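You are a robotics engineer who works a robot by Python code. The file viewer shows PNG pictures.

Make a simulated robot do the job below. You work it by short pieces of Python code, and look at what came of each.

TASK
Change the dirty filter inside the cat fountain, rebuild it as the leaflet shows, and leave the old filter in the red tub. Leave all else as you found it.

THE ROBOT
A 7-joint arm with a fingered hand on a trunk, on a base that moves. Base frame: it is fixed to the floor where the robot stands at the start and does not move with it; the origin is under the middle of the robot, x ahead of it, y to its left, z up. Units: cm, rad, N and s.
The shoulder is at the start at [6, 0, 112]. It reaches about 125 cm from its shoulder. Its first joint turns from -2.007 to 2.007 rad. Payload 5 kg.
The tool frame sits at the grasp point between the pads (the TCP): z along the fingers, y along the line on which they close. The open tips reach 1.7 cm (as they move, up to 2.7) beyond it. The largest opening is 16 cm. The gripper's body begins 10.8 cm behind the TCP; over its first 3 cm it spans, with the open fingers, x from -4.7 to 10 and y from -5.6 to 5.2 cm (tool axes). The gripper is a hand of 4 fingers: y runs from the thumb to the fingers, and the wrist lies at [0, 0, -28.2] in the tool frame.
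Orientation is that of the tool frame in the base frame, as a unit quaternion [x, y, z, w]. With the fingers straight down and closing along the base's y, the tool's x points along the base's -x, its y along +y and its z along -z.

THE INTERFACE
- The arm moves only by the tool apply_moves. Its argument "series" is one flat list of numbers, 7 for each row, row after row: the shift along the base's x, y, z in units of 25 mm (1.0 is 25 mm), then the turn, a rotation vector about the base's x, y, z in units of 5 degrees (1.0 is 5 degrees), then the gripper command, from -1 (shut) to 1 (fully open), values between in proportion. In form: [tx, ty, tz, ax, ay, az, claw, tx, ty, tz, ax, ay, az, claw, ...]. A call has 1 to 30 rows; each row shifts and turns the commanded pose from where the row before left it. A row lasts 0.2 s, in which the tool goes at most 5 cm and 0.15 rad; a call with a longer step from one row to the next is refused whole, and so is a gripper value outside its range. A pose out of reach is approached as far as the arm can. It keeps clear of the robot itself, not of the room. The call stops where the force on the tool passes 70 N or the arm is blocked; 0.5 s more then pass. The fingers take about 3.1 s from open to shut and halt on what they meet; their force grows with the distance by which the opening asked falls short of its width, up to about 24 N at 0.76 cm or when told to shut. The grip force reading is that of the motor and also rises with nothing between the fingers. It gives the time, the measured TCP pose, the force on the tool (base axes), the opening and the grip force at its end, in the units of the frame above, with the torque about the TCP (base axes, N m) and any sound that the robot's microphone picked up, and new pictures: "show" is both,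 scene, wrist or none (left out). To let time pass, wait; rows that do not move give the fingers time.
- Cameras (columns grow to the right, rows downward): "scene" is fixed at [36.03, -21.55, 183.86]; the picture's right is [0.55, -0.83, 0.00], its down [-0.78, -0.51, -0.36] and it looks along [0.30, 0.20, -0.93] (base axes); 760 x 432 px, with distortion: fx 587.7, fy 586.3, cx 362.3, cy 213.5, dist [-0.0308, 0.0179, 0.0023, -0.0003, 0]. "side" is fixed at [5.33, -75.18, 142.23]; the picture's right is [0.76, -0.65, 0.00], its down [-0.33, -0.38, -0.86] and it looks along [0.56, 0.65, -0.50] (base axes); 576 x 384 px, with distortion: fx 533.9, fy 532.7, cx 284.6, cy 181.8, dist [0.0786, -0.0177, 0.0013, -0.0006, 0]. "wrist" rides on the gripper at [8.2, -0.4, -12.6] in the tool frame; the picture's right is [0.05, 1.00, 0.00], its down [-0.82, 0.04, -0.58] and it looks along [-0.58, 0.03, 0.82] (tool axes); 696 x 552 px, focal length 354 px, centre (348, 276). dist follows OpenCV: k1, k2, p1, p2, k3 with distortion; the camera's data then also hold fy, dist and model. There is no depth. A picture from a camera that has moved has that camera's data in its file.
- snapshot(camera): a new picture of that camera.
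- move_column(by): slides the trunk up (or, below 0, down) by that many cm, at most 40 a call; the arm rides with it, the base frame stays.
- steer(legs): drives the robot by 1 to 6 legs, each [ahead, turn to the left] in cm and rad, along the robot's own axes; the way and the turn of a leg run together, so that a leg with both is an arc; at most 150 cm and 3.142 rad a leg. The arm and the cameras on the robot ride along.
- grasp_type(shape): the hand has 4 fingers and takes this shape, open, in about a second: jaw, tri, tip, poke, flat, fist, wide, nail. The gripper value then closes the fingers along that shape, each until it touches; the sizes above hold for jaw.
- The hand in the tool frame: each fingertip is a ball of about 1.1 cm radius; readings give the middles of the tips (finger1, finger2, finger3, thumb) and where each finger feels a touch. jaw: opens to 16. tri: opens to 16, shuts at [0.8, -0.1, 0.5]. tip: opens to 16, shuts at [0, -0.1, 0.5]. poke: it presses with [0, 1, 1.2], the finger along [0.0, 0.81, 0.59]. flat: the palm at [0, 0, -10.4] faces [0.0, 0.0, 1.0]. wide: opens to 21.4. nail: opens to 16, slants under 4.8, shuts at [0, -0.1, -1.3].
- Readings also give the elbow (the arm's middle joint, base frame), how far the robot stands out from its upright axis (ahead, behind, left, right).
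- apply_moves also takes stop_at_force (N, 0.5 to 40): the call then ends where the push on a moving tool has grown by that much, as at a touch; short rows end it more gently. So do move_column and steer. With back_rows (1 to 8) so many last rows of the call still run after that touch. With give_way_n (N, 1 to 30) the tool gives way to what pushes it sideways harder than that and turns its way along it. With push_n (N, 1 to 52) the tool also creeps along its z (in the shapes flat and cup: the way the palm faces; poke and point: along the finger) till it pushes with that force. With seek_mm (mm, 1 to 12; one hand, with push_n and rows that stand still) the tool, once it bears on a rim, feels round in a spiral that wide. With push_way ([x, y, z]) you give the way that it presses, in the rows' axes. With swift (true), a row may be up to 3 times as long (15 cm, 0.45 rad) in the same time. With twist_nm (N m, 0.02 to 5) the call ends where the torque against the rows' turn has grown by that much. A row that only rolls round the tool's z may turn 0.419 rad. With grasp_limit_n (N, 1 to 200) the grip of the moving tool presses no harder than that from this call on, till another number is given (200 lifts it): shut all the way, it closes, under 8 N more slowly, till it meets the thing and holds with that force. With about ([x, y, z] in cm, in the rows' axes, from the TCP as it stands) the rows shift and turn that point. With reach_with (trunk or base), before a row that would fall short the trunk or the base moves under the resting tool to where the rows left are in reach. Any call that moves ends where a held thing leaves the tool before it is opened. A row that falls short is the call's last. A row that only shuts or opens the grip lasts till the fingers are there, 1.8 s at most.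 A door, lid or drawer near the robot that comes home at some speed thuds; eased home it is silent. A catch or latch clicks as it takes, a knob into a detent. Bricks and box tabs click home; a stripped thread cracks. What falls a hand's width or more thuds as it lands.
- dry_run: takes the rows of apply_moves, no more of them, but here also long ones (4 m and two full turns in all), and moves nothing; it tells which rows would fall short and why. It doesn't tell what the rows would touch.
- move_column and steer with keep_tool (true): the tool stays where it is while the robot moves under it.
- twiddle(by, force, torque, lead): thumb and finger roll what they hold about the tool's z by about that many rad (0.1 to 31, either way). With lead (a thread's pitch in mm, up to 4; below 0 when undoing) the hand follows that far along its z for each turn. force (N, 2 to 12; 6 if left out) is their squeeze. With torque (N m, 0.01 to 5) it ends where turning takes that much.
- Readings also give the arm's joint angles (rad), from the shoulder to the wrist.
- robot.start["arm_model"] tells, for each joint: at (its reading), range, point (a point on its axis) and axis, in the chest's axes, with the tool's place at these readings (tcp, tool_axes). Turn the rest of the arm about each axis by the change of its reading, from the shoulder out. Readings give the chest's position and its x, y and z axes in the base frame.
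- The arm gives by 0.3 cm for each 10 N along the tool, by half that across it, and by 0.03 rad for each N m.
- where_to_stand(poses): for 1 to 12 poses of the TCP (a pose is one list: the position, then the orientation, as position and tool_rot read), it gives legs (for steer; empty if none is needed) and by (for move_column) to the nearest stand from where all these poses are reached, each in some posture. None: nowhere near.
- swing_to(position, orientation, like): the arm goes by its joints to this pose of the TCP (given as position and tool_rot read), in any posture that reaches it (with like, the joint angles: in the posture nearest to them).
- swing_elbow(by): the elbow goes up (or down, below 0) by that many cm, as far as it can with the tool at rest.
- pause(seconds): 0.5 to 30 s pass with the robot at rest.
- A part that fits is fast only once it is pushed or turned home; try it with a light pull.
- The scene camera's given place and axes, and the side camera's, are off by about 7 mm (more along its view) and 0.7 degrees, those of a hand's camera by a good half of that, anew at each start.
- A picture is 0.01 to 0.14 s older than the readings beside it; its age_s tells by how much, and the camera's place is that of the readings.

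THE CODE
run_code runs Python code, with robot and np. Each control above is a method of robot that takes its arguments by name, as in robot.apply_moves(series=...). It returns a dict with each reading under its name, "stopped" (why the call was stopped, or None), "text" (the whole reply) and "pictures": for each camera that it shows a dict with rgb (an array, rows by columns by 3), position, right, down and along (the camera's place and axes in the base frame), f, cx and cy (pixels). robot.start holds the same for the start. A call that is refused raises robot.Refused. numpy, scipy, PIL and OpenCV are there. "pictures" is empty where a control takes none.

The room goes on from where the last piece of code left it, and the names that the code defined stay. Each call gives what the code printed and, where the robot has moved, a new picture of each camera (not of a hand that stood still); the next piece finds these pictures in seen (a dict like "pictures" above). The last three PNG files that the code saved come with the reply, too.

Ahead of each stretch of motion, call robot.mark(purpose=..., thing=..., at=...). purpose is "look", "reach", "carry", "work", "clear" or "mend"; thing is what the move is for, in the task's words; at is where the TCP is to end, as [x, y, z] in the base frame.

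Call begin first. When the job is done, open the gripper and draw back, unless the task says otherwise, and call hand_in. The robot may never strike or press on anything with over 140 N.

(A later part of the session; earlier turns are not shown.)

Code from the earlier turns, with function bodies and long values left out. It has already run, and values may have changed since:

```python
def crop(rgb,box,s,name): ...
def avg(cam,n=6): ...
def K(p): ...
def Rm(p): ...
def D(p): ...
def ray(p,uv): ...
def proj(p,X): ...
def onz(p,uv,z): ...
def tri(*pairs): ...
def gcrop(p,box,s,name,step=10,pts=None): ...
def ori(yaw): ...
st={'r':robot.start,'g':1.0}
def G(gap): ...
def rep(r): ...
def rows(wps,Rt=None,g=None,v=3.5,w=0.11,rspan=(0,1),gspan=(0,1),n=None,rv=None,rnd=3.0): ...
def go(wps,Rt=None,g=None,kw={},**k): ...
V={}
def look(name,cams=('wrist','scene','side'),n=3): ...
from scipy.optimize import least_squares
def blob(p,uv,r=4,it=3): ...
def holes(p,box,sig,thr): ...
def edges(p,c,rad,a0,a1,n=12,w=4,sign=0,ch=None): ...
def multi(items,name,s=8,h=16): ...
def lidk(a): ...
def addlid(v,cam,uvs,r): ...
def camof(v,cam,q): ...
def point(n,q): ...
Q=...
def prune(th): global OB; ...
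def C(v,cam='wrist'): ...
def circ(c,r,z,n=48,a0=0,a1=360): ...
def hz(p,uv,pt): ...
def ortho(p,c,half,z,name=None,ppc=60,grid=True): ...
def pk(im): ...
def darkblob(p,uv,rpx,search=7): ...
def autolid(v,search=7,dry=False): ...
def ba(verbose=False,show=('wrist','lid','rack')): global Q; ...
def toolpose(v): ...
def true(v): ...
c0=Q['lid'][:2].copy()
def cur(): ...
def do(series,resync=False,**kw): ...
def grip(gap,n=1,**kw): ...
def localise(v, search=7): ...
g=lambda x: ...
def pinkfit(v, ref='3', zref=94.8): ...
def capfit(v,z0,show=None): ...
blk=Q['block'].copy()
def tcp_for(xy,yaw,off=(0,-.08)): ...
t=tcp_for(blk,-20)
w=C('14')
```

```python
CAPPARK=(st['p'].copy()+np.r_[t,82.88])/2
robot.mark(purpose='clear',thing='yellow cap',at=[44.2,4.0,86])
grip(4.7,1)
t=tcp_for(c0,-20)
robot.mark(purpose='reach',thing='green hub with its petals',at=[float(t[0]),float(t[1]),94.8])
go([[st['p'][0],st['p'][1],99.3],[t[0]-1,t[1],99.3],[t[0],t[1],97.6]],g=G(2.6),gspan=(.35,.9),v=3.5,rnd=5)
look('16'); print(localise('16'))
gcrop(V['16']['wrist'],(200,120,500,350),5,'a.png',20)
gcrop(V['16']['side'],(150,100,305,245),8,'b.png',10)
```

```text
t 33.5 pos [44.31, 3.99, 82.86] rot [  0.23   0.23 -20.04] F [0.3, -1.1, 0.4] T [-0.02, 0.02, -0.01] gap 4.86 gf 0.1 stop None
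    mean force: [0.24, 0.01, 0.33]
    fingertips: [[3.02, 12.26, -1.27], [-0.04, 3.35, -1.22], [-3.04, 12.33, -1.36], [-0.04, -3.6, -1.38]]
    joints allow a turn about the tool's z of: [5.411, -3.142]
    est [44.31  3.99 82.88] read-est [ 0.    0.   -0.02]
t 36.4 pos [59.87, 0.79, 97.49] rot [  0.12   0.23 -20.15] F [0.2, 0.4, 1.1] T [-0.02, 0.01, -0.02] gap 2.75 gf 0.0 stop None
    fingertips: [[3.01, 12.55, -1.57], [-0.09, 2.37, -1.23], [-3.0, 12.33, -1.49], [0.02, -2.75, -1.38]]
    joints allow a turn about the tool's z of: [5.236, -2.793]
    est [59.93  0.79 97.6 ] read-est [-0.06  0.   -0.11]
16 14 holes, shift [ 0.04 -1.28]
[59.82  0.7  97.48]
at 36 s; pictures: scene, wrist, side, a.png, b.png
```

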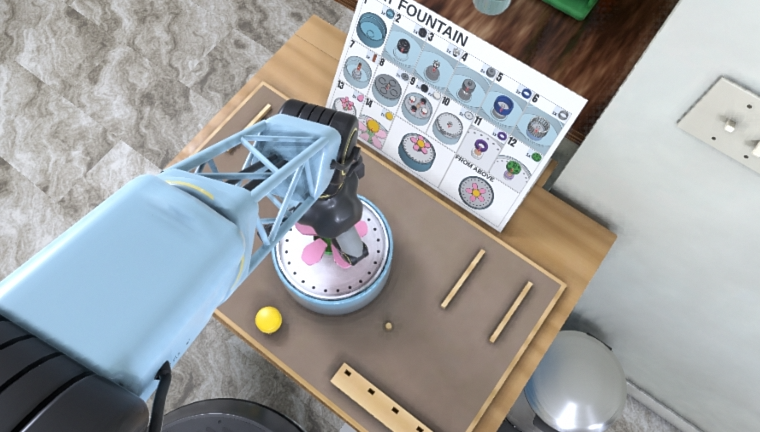

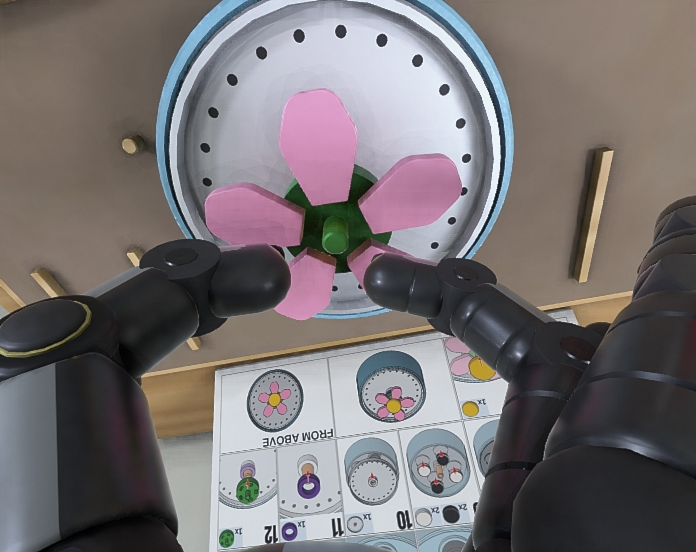

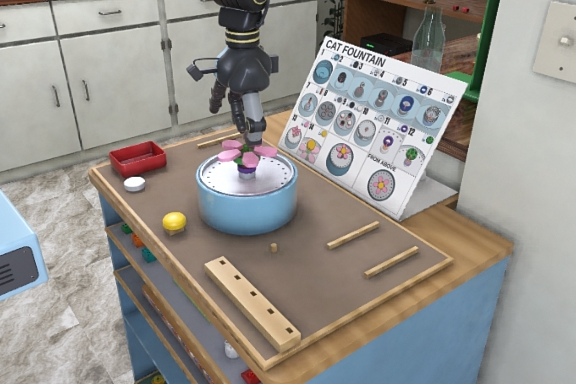

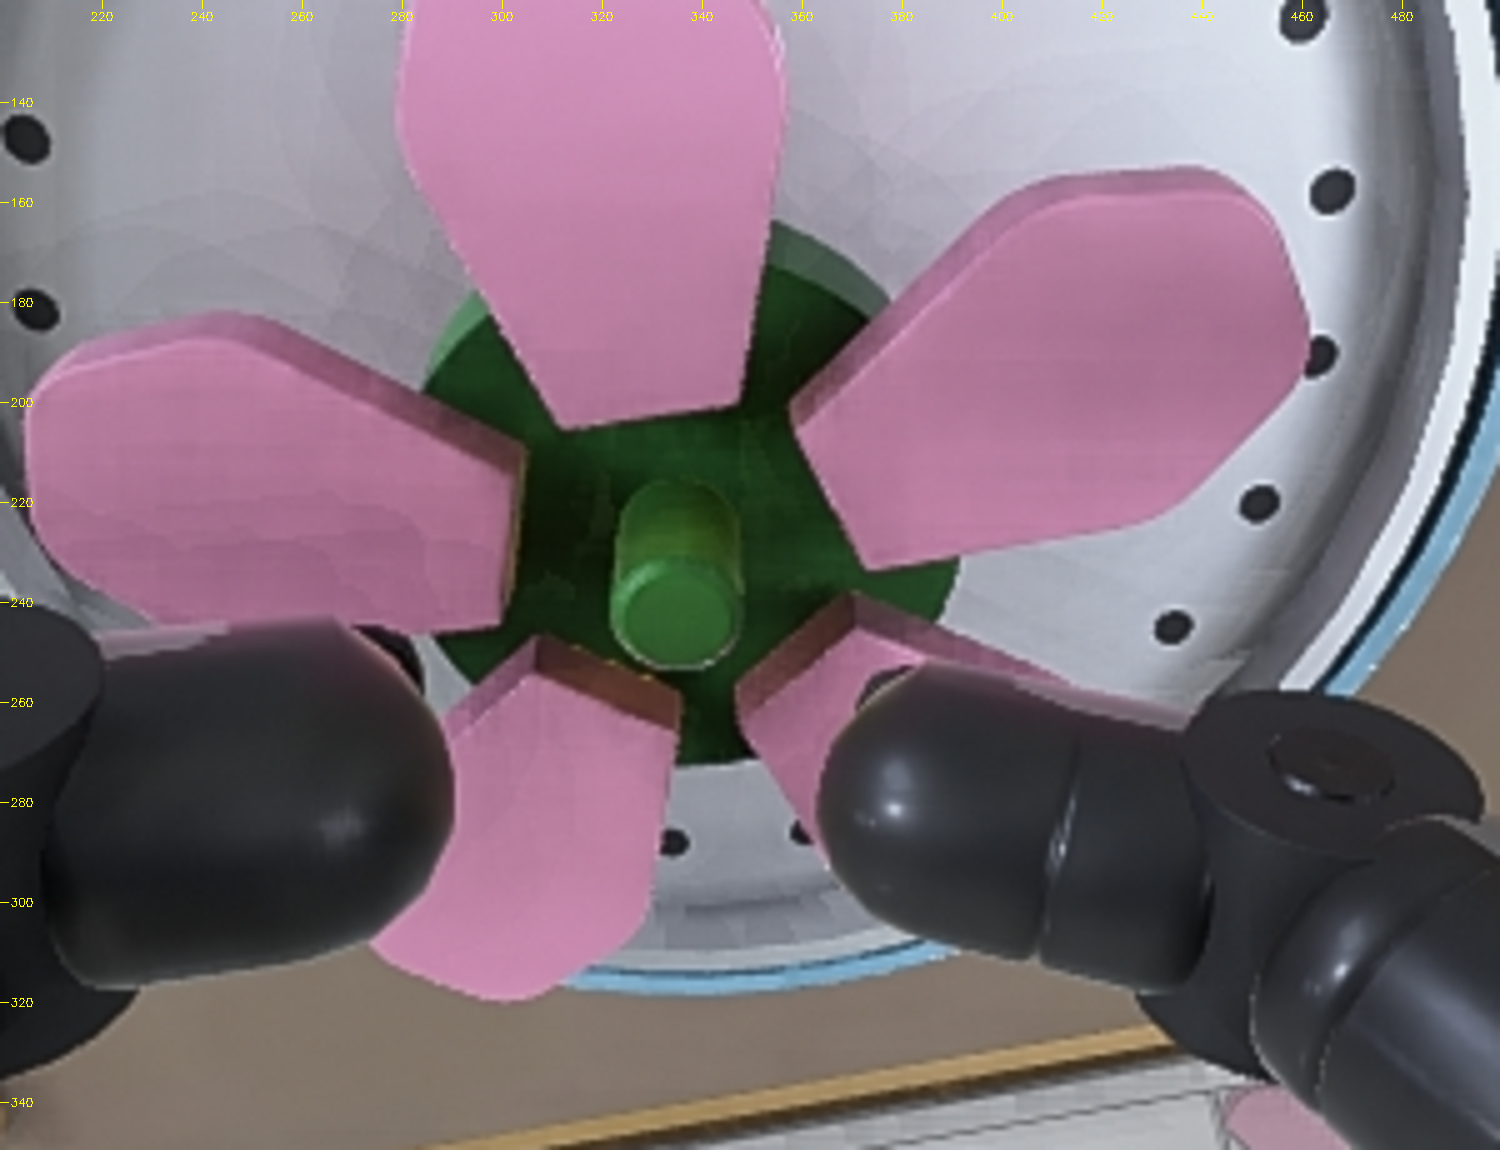

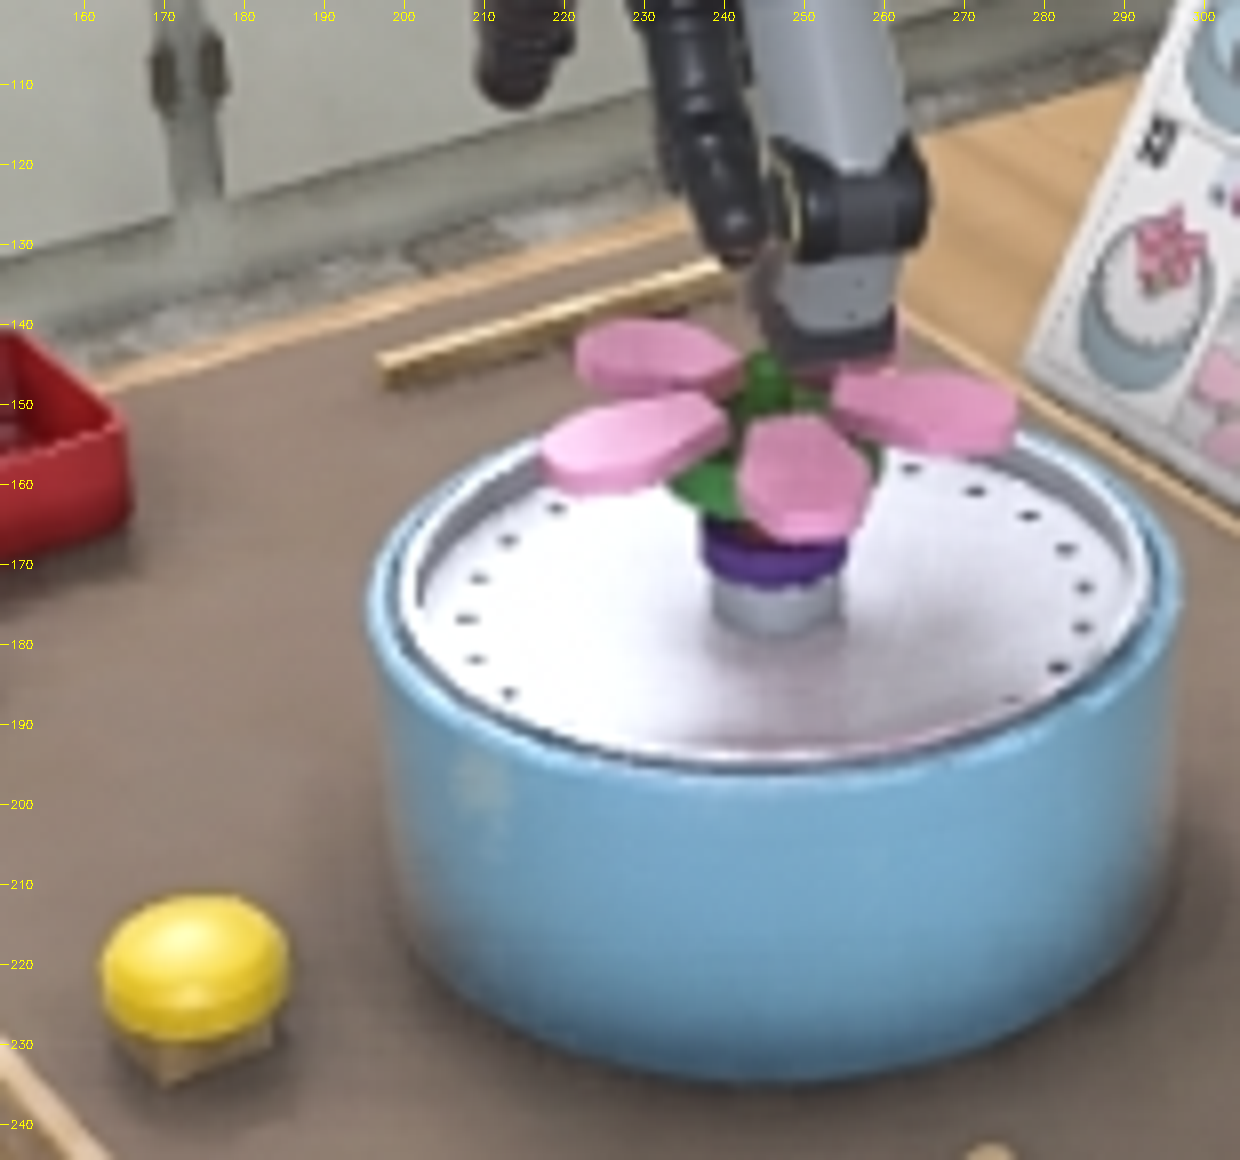

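```python
w=C('16'); d=C('13','side'); s=C('14','scene')
print(tri((w,(335,244.3)),(d,(245.6,144.7))))
print('base',onz(w,(335.6,215.3),94.05),onz(w,(335.6,215.3),94.0))
for z in (95.5,95.6,95.7,95.8): print(z,onz(w,(335,242),z),np.linalg.norm(onz(w,(321.7,242),z)-onz(w,(348.3,242),z)))
P_=np.array([onz(w,u,94.85) for u in [(312,205.5),(347.5,200.3),(359,205.5),(374,233.5),(301.5,217),(299.5,245),(307,254.5),(334.5,266.5)]]); 
cc=least_squares(lambda q:np.hypot(P_[:,0]-q[0],P_[:,1]-q[1])-q[2],[60,0.7,1.7]).x; print(cc)
gcrop(w,(290,190,390,280),12,'a.png',10,proj(w,np.r_[circ(cc,.6,94.05,24),circ(cc,.6,95.6,24)]))
gcrop(V['14']['side'],(225,132,270,170),24,'b.png',10,proj(d,np.r_[circ(cc,.6,94.05,24),circ(cc,.6,95.6,24)]))
```

```text
(array([59.96,  0.74, 95.85]), [0.04, 0.04])
base [59.46  0.9  94.05] [59.48  0.89 94.  ]
95.5 [60.08  0.69 95.5 ] 1.23286980002778
95.6 [60.03  0.71 95.6 ] 1.224258735436431
95.7 [59.97  0.73 95.7 ] 1.2156476708450792
95.8 [59.92  0.75 95.8 ] 1.2070366062537279
[60.06  0.72  1.83]
at 36 s; pictures: a.png, b.png
```

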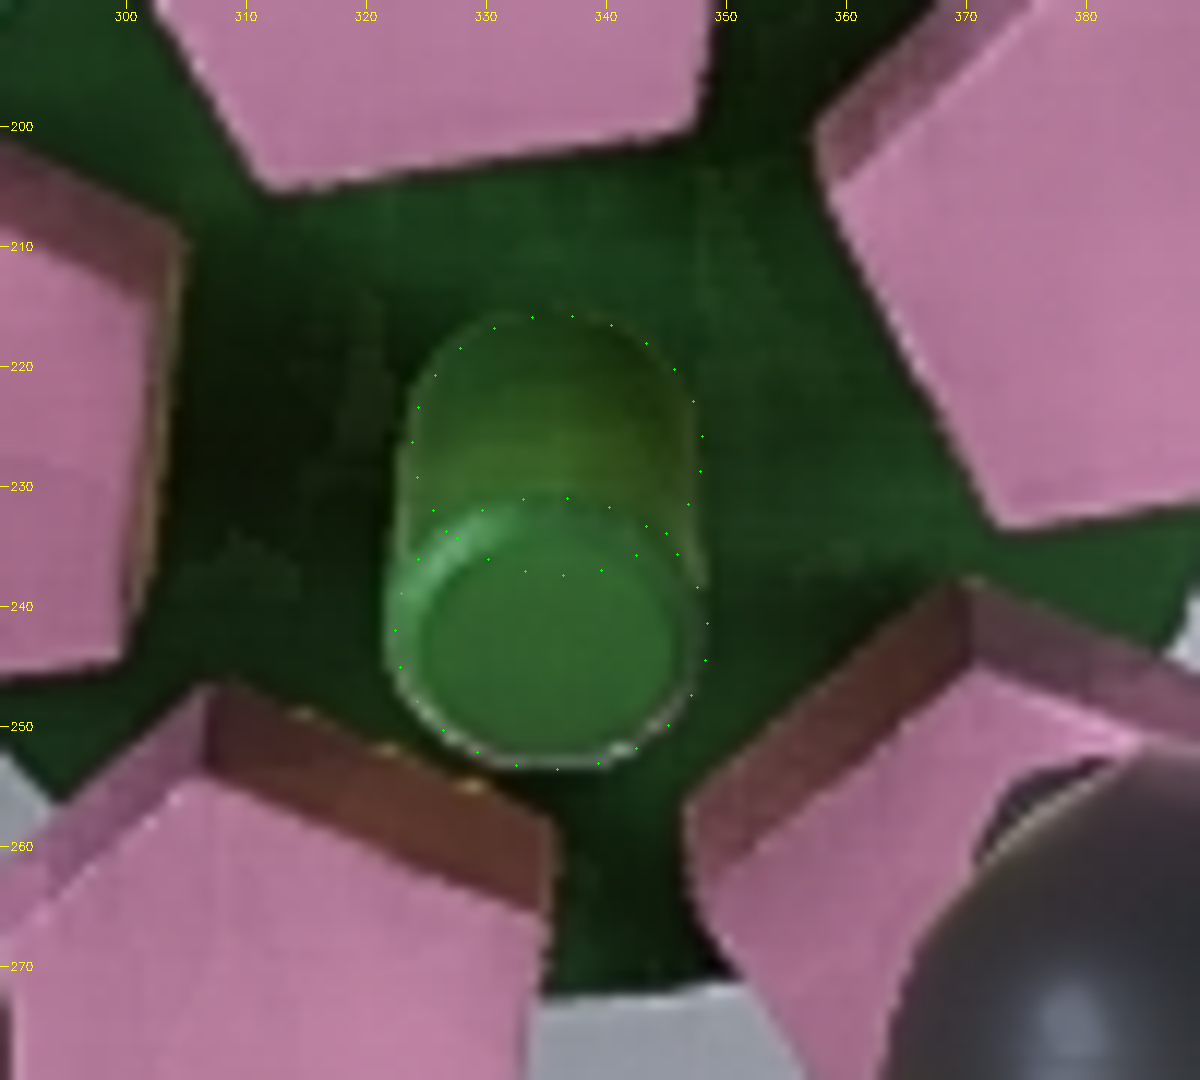

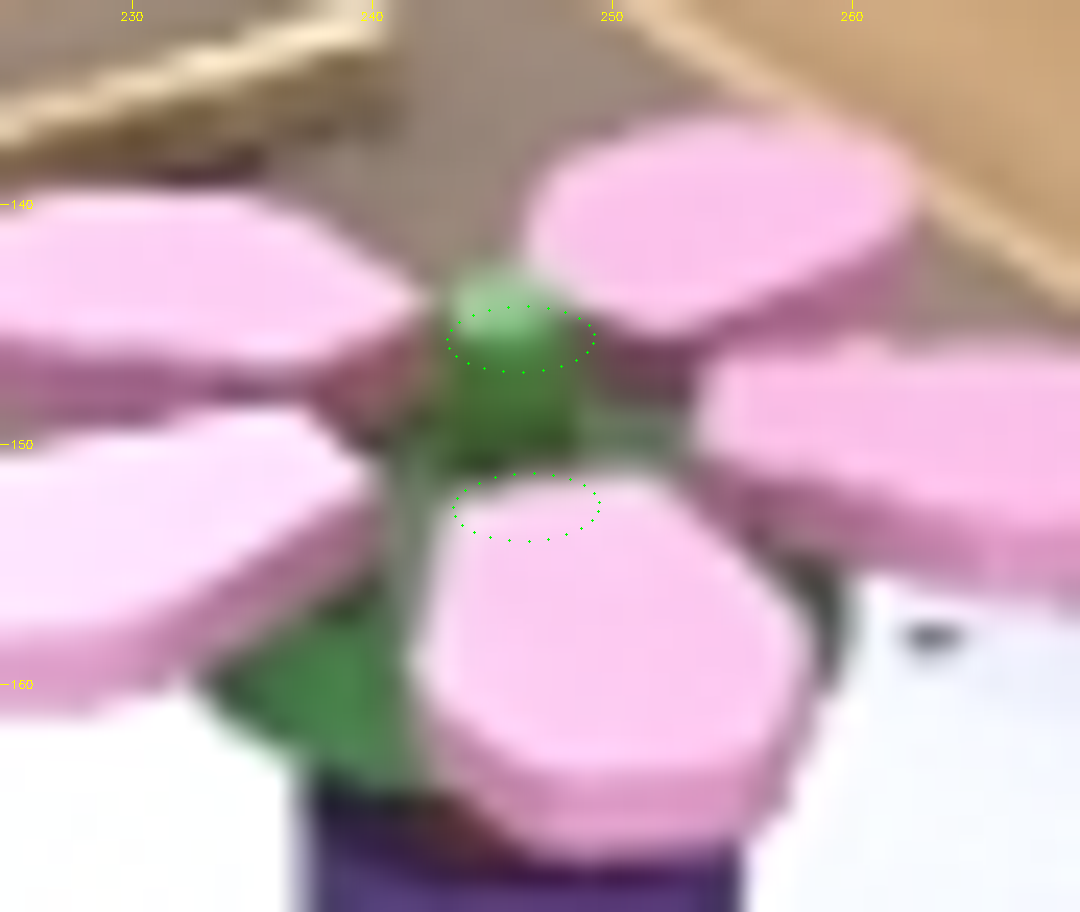

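```python
st['p']=true('16'); t=tcp_for([59.92,.74],-20,(0,-.1))
go([[t[0],t[1],96.6],[t[0],t[1],94.2]],n=9,rnd=.3,g=G(1.7),gspan=(0,.3),kw=dict(stop_at_force=3))
look('17'); print(localise('17'),t)
gcrop(V['17']['wrist'],(200,150,500,380),5,'a.png',20)
gcrop(V['17']['side'],(205,105,290,185),12,'b.png',10)
```

```text
t 38.6 pos [59.99, 1.0, 94.76] rot [  0.12   0.12 -20.15] F [1.2, -0.3, -0.2] T [0.01, 0.01, -0.02] gap 1.72 gf 0.0 stop stopped in row 9: the force on the tool changed by as much as was asked; the commanded pose now lies on the row's line, as far along as the tool got
    fingertips: [[3.0, 12.23, -1.24], [-0.06, 1.91, -1.18], [-2.92, 12.52, -1.52], [0.02, -2.06, -1.51]]
    joints allow a turn about the tool's z of: [5.236, -2.793]
    stopped in row 9: the force on the tool changed by as much as was asked; the commanded pose now lies on the row's line, as far along as the tool got
    est [59.99  1.   94.76] read-est [0. 0. 0.]
17 13 holes, shift [ 0.93 -0.1 ]
[60.01  0.92 94.75] [59.95  0.83]
at 39 s; pictures: scene, wrist, side, a.png, b.png
```

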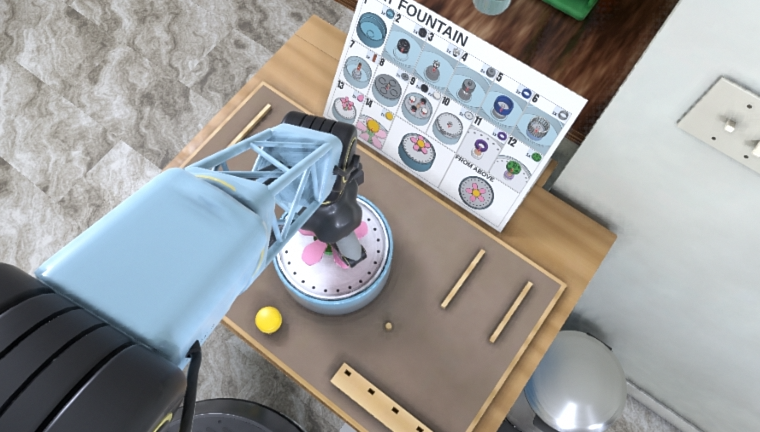

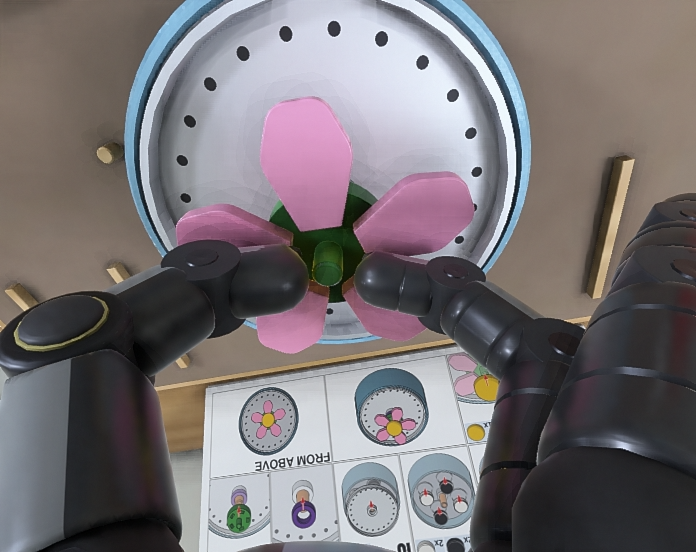

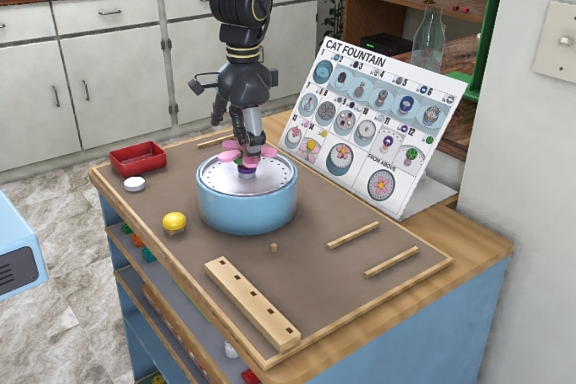

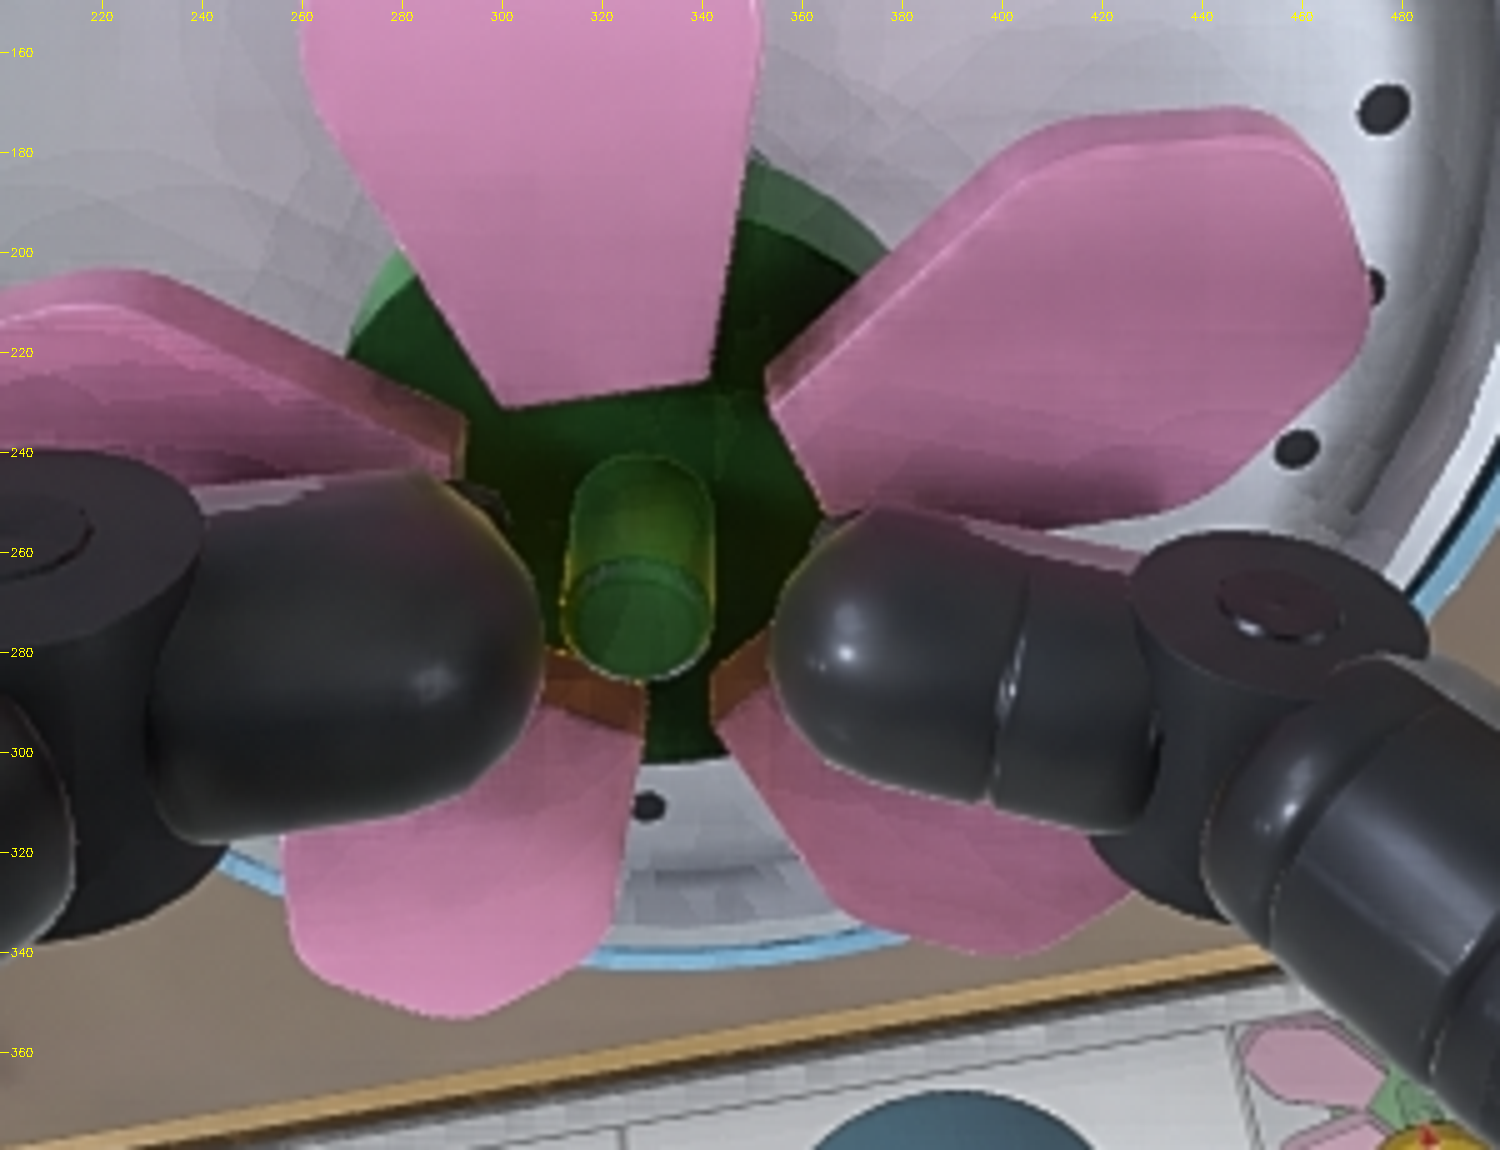

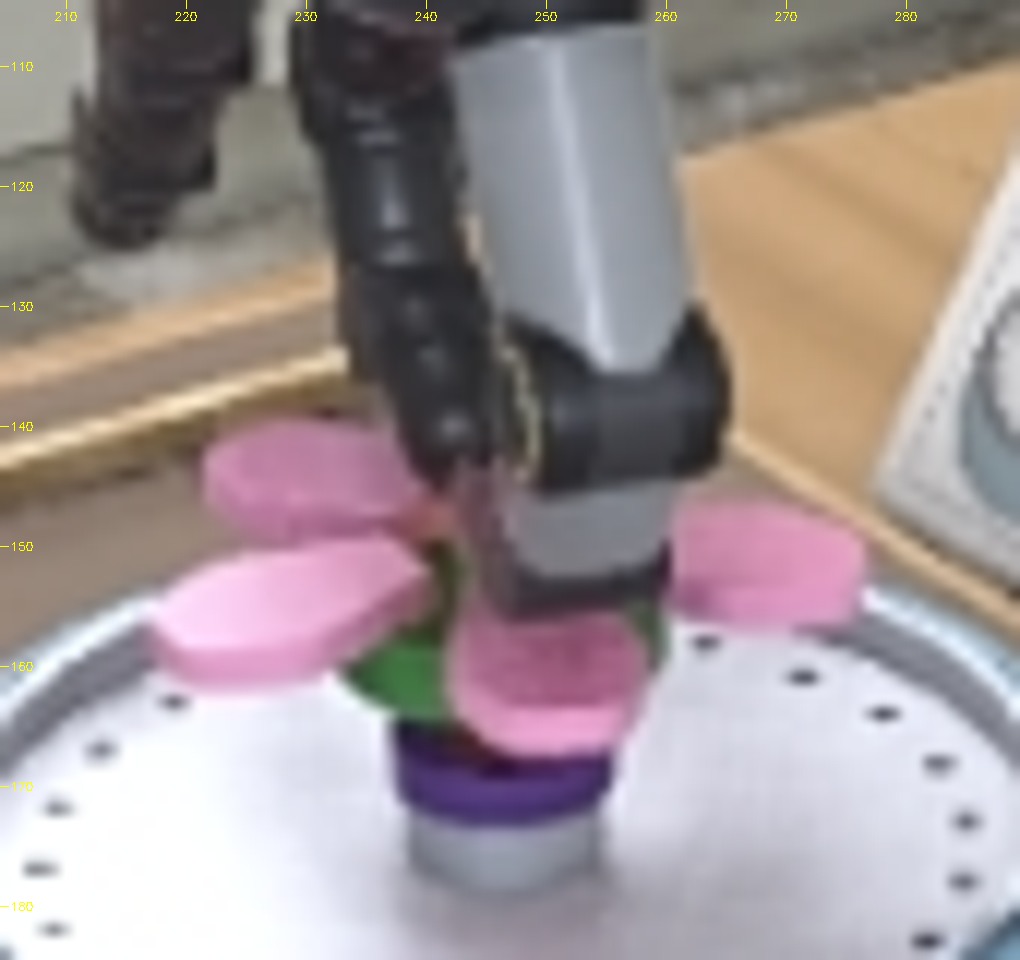

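```python
st['p']=true('17')
def tl(dx,dy,dz=0): return st['R'].apply([dx,dy,dz])
dd=tl(0,-.12,.05)
do(list(dd/2.5)+[0,0,0,G(1.7)]+[0,0,0,0,0,0,-1]*2,grasp_limit_n=7)
look('18'); print(localise('18'))
gcrop(V['18']['wrist'],(240,190,420,340),8,'a.png',20)
```

```text
t 40.3 pos [59.96, 0.81, 94.68] rot [  0.35   0.12 -20.04] F [0.2, 0.8, 0.5] T [0.02, -0.01, -0.02] gap 0.64 gf 7.3 stop None
    mean force: [0.1, 0.57, 0.64]
    fingertips: [[3.03, 10.98, -0.2], [0.04, 1.31, -1.16], [-2.98, 10.78, -0.27], [-0.05, -1.7, -1.4]]
    touch: [-, [-0.02, 0.54, -0.87], -, [0.07, -0.72, -0.98]]
    joints allow a turn about the tool's z of: [5.236, -2.793]
    est [59.97  0.81 94.7 ] read-est [-0.01  0.   -0.02]
18 14 holes, shift [ 2.05 -1.6 ]
[59.96  0.67 94.75]
at 40 s; pictures: scene, wrist, side, a.png
```

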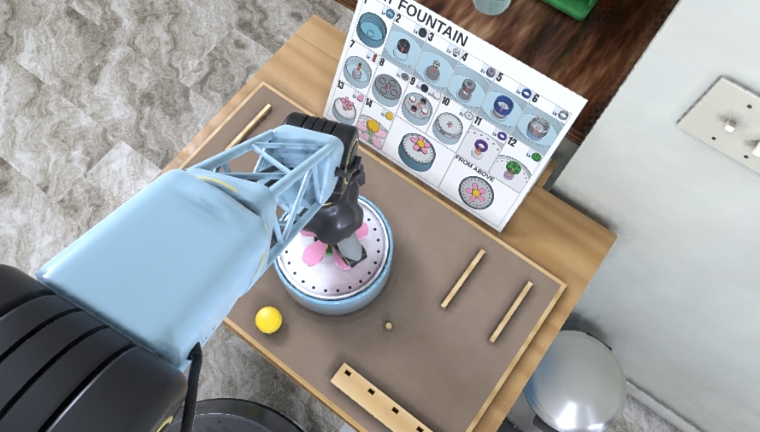

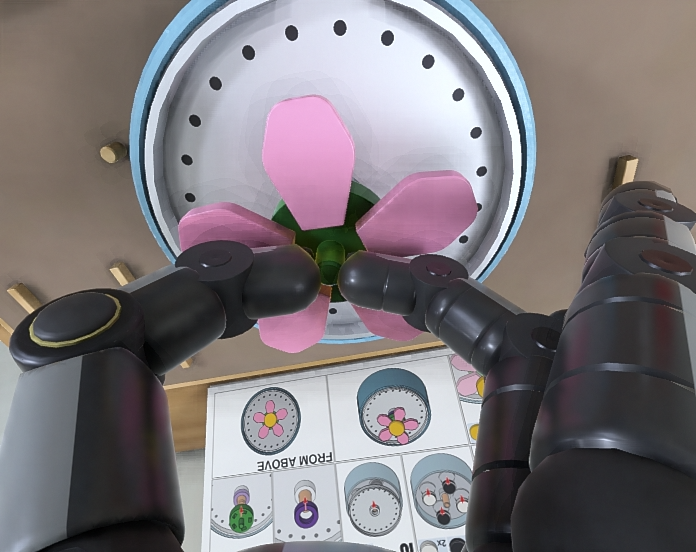

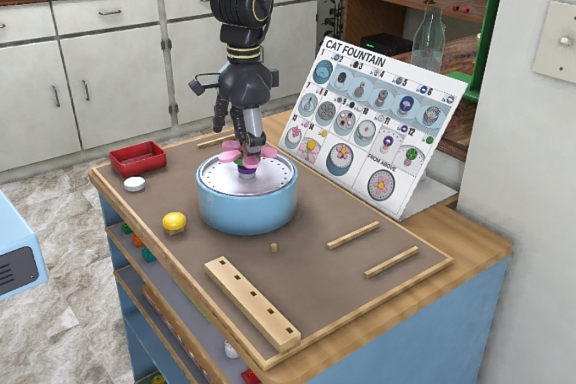

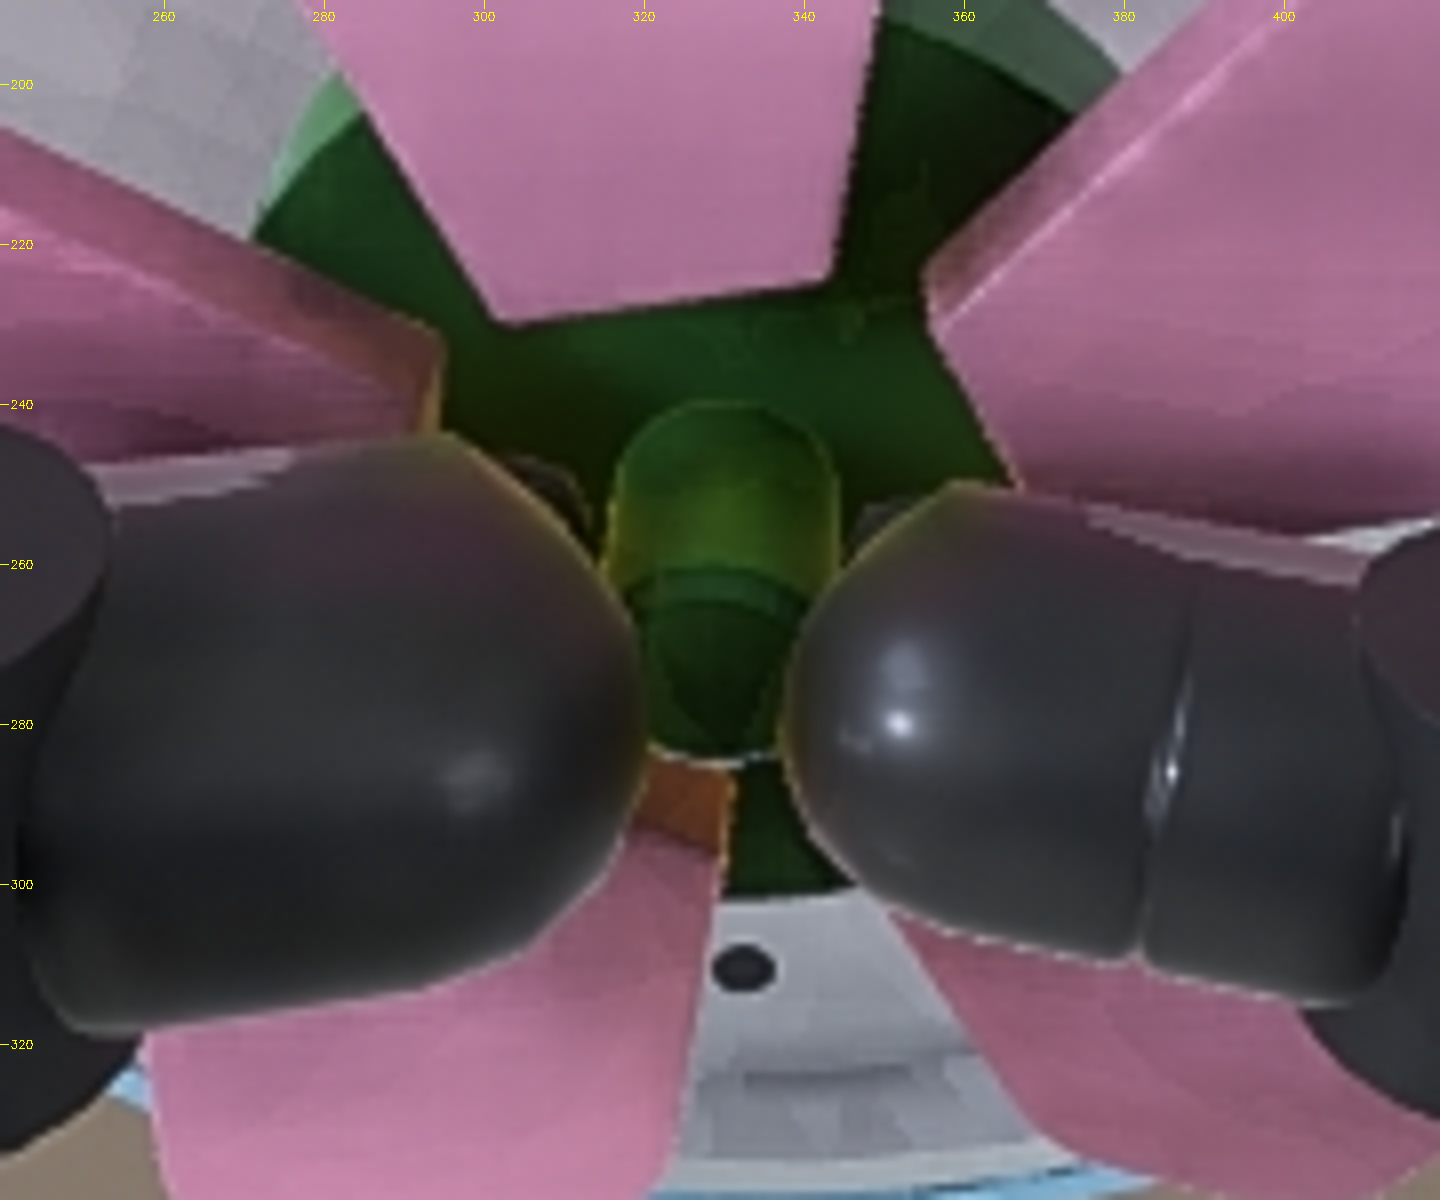

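```python
st['p']=true('18')
robot.mark(purpose='mend',thing='pump and tube under the hub',at=[59.95,0.78,94.3])
go([[59.95,0.77,94.0]],n=6,kw=dict(stop_at_force=12))
look('19'); print(localise('19'))
gcrop(V['19']['wrist'],(240,190,420,340),8,'a.png',20)
gcrop(V['19']['side'],(205,105,290,185),12,'b.png',10)
for v in ['16','17','18','19']: print(v,pinkfit(v))
```

```text
t 42.1 pos [60.02, 0.86, 94.57] rot [  0.23   0.23 -20.15] F [0.3, 0.1, 3.3] T [-0.01, 0.03, 0.02] gap 0.7 gf 6.7 stop stopped in row 6: the force on the tool changed by as much as was asked; the commanded pose now lies on the row's line, as far along as the tool got
    fingertips: [[3.0, 9.54, 0.47], [0.04, 1.31, -1.16], [-2.97, 9.57, 0.48], [0.04, -1.63, -1.5]]
    touch: [-, [0.04, 0.52, -0.94], -, [-0.03, -0.68, -1.01]]
    joints allow a turn about the tool's z of: [5.236, -2.793]
    stopped in row 6: the force on the tool changed by as much as was asked; the commanded pose now lies on the row's line, as far along as the tool got
    est [60.02  0.86 94.57] read-est [0. 0. 0.]
19 13 holes, shift [ 0.85 -1.88]
[60.01  0.77 94.64]
16 [ 0.05  0.07 -0.07 -3.61]
17 [ 0.    0.06 -0.06 -3.93]
18 [-0.07 -0.09 -0.02 -3.95]
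19 [-0.01  0.03 -0.02 -3.86]
at 42 s; pictures: scene, wrist, side, a.png, b.png
```

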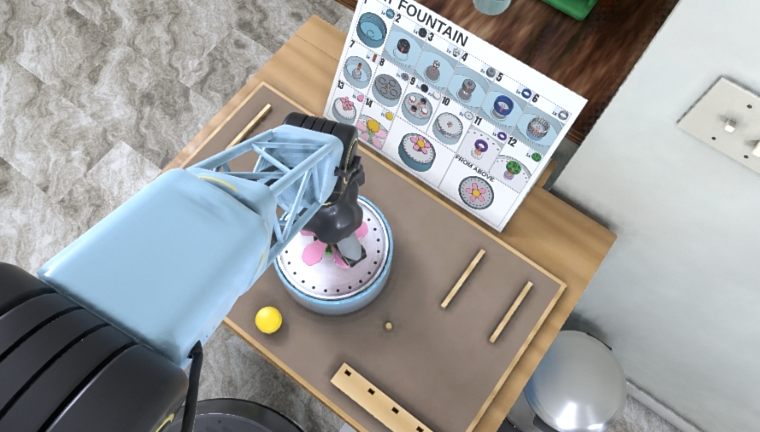

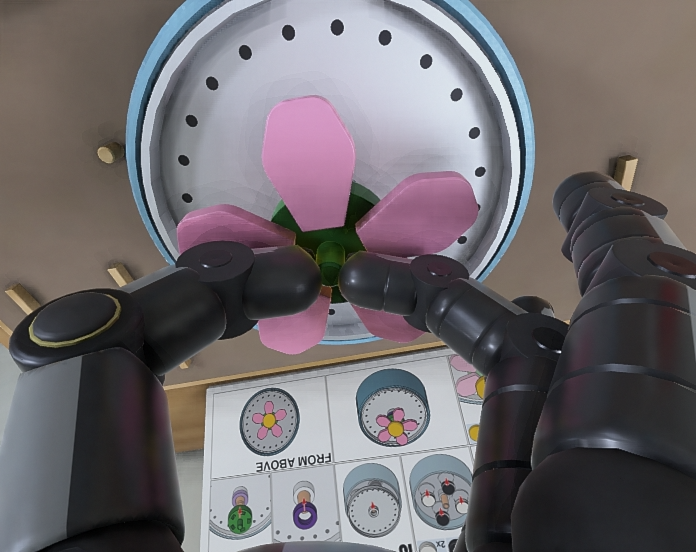

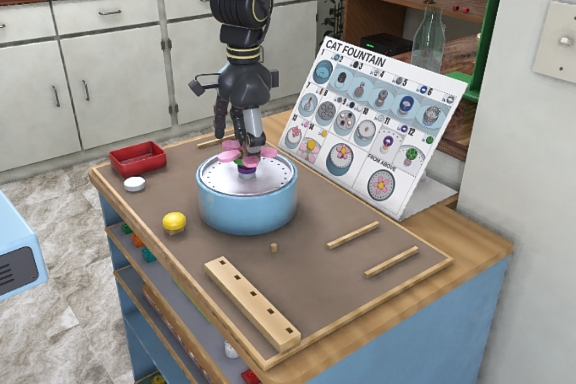

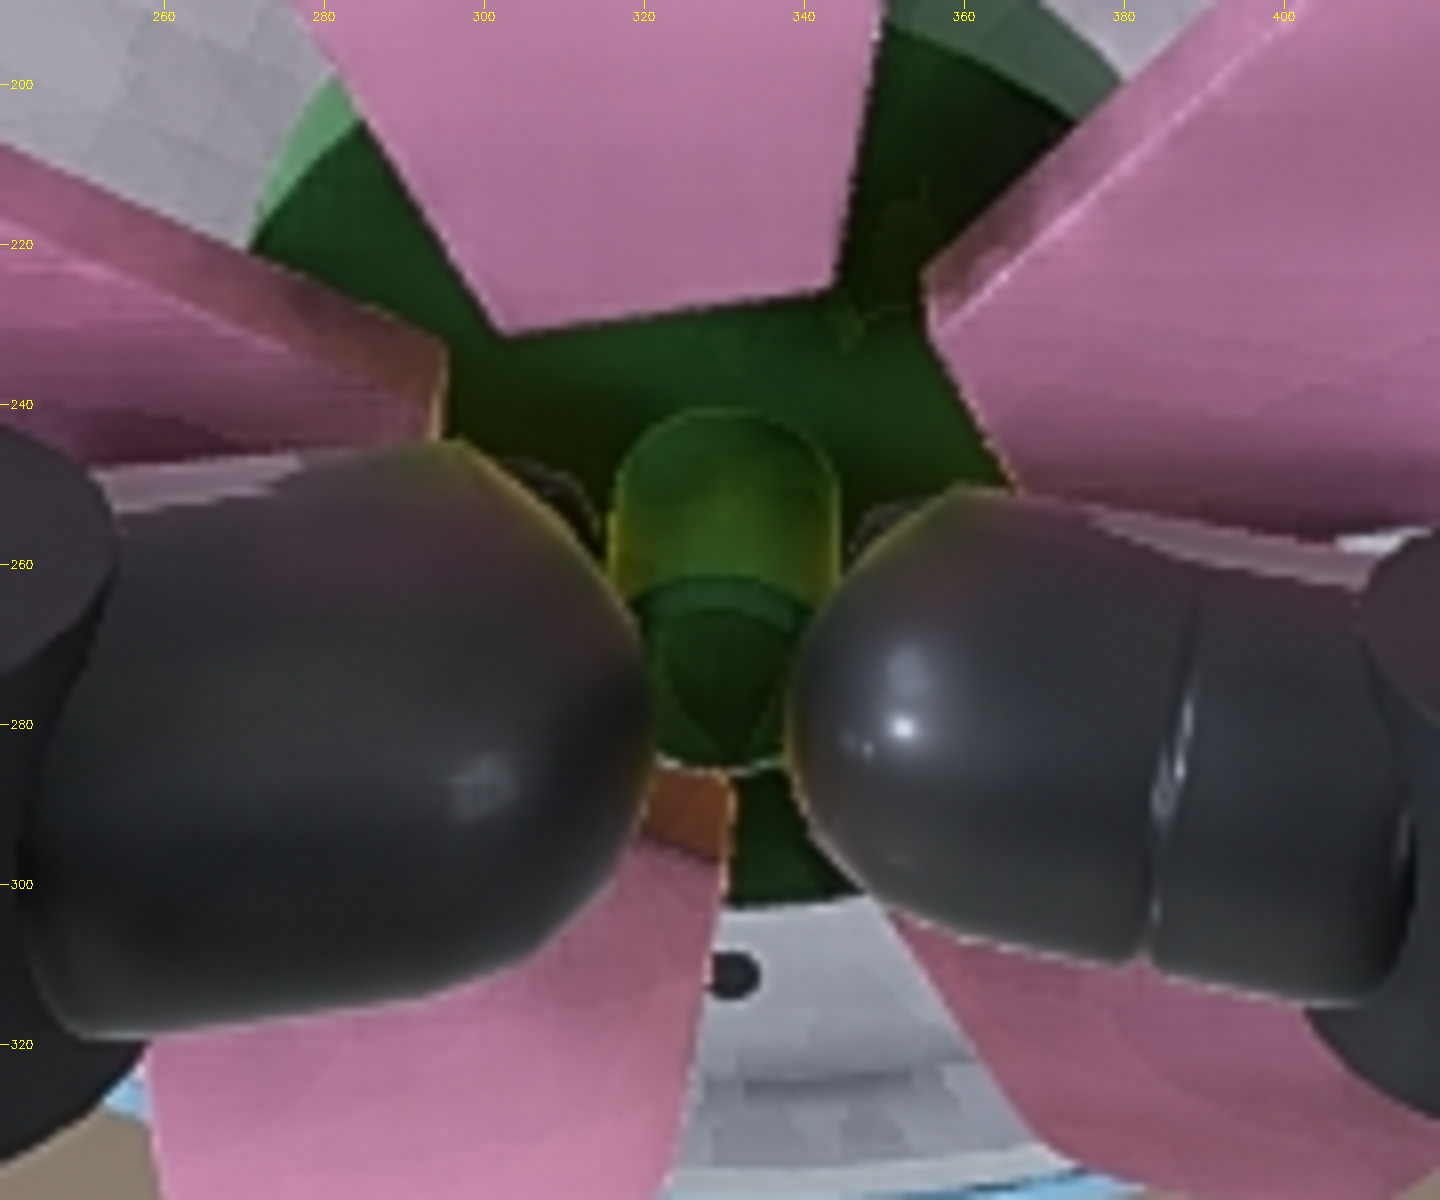

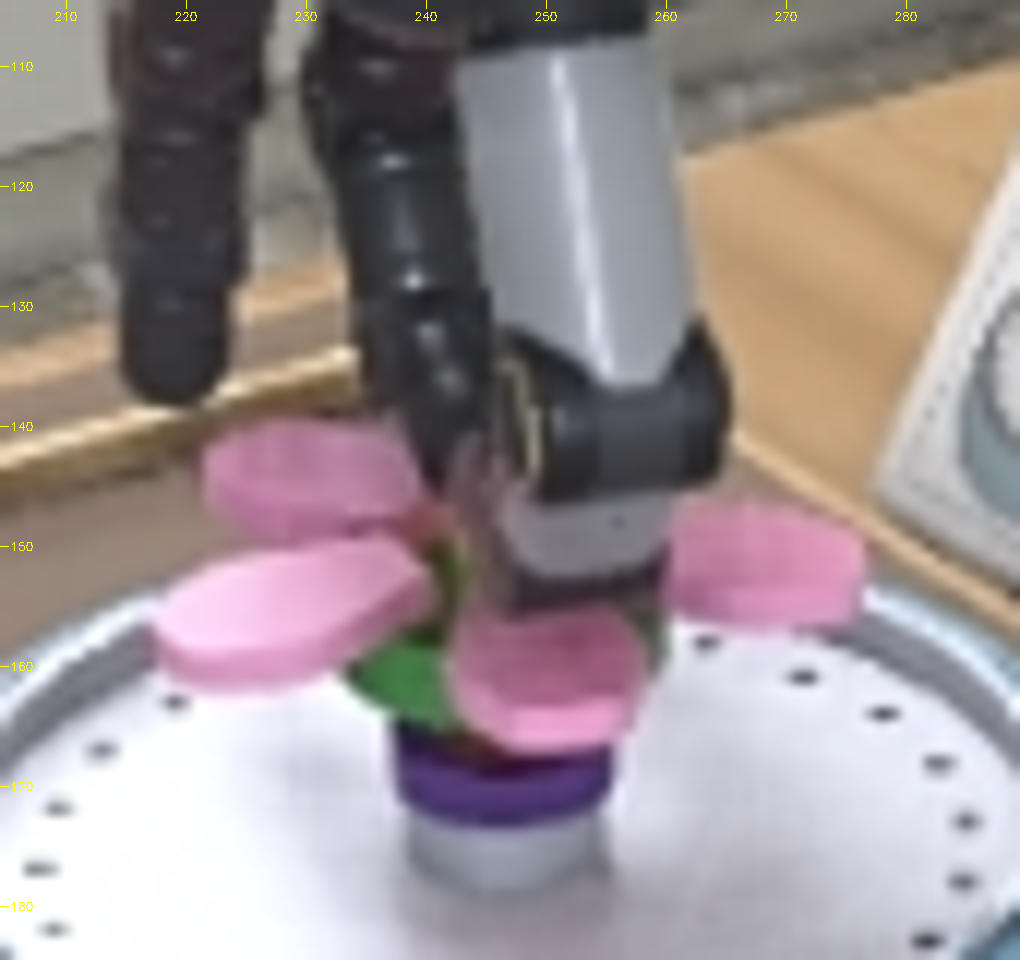

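```python
st['p']=true('19')
robot.mark(purpose='work',thing='green hub with its petals',at=[59.97,0.8,95.1])
do([0,0,0,0,0,0,-1]*2+[-.004,0,.06,0,0,0,-1]*3+[0,0,0,0,0,0,-1]*4,grasp_limit_n=200)
look('20'); print(localise('20'))
gcrop(V['20']['wrist'],(240,190,420,340),8,'a.png',20)
gcrop(V['20']['side'],(205,105,290,185),12,'b.png',10)
print(pinkfit('20'))
```

```text
t 43.9 pos [59.92, 0.77, 94.91] rot [  0.23   0.23 -20.04] F [0.2, -0.1, -1.2] T [0.01, -0.03, 0.0] gap 0.37 gf 23.5 stop None
    mean force: [-0.15, 0.57, -0.97]
    fingertips: [[3.0, 9.54, 0.47], [-0.02, 1.14, -1.1], [-3.01, 9.54, 0.38], [0.01, -1.55, -1.42]]
    touch: [-, [-0.01, 0.53, -0.63], -, [0.06, -0.69, -0.69]]
    joints allow a turn about the tool's z of: [5.236, -2.793]
    est [59.98  0.77 95.09] read-est [-0.06 -0.   -0.18]
20 13 holes, shift [ 0.1  -1.17]
[59.93  0.77 94.9 ]
[-0.1   0.01  0.1  -3.95]
at 44 s; pictures: scene, wrist, side, a.png, b.png
```

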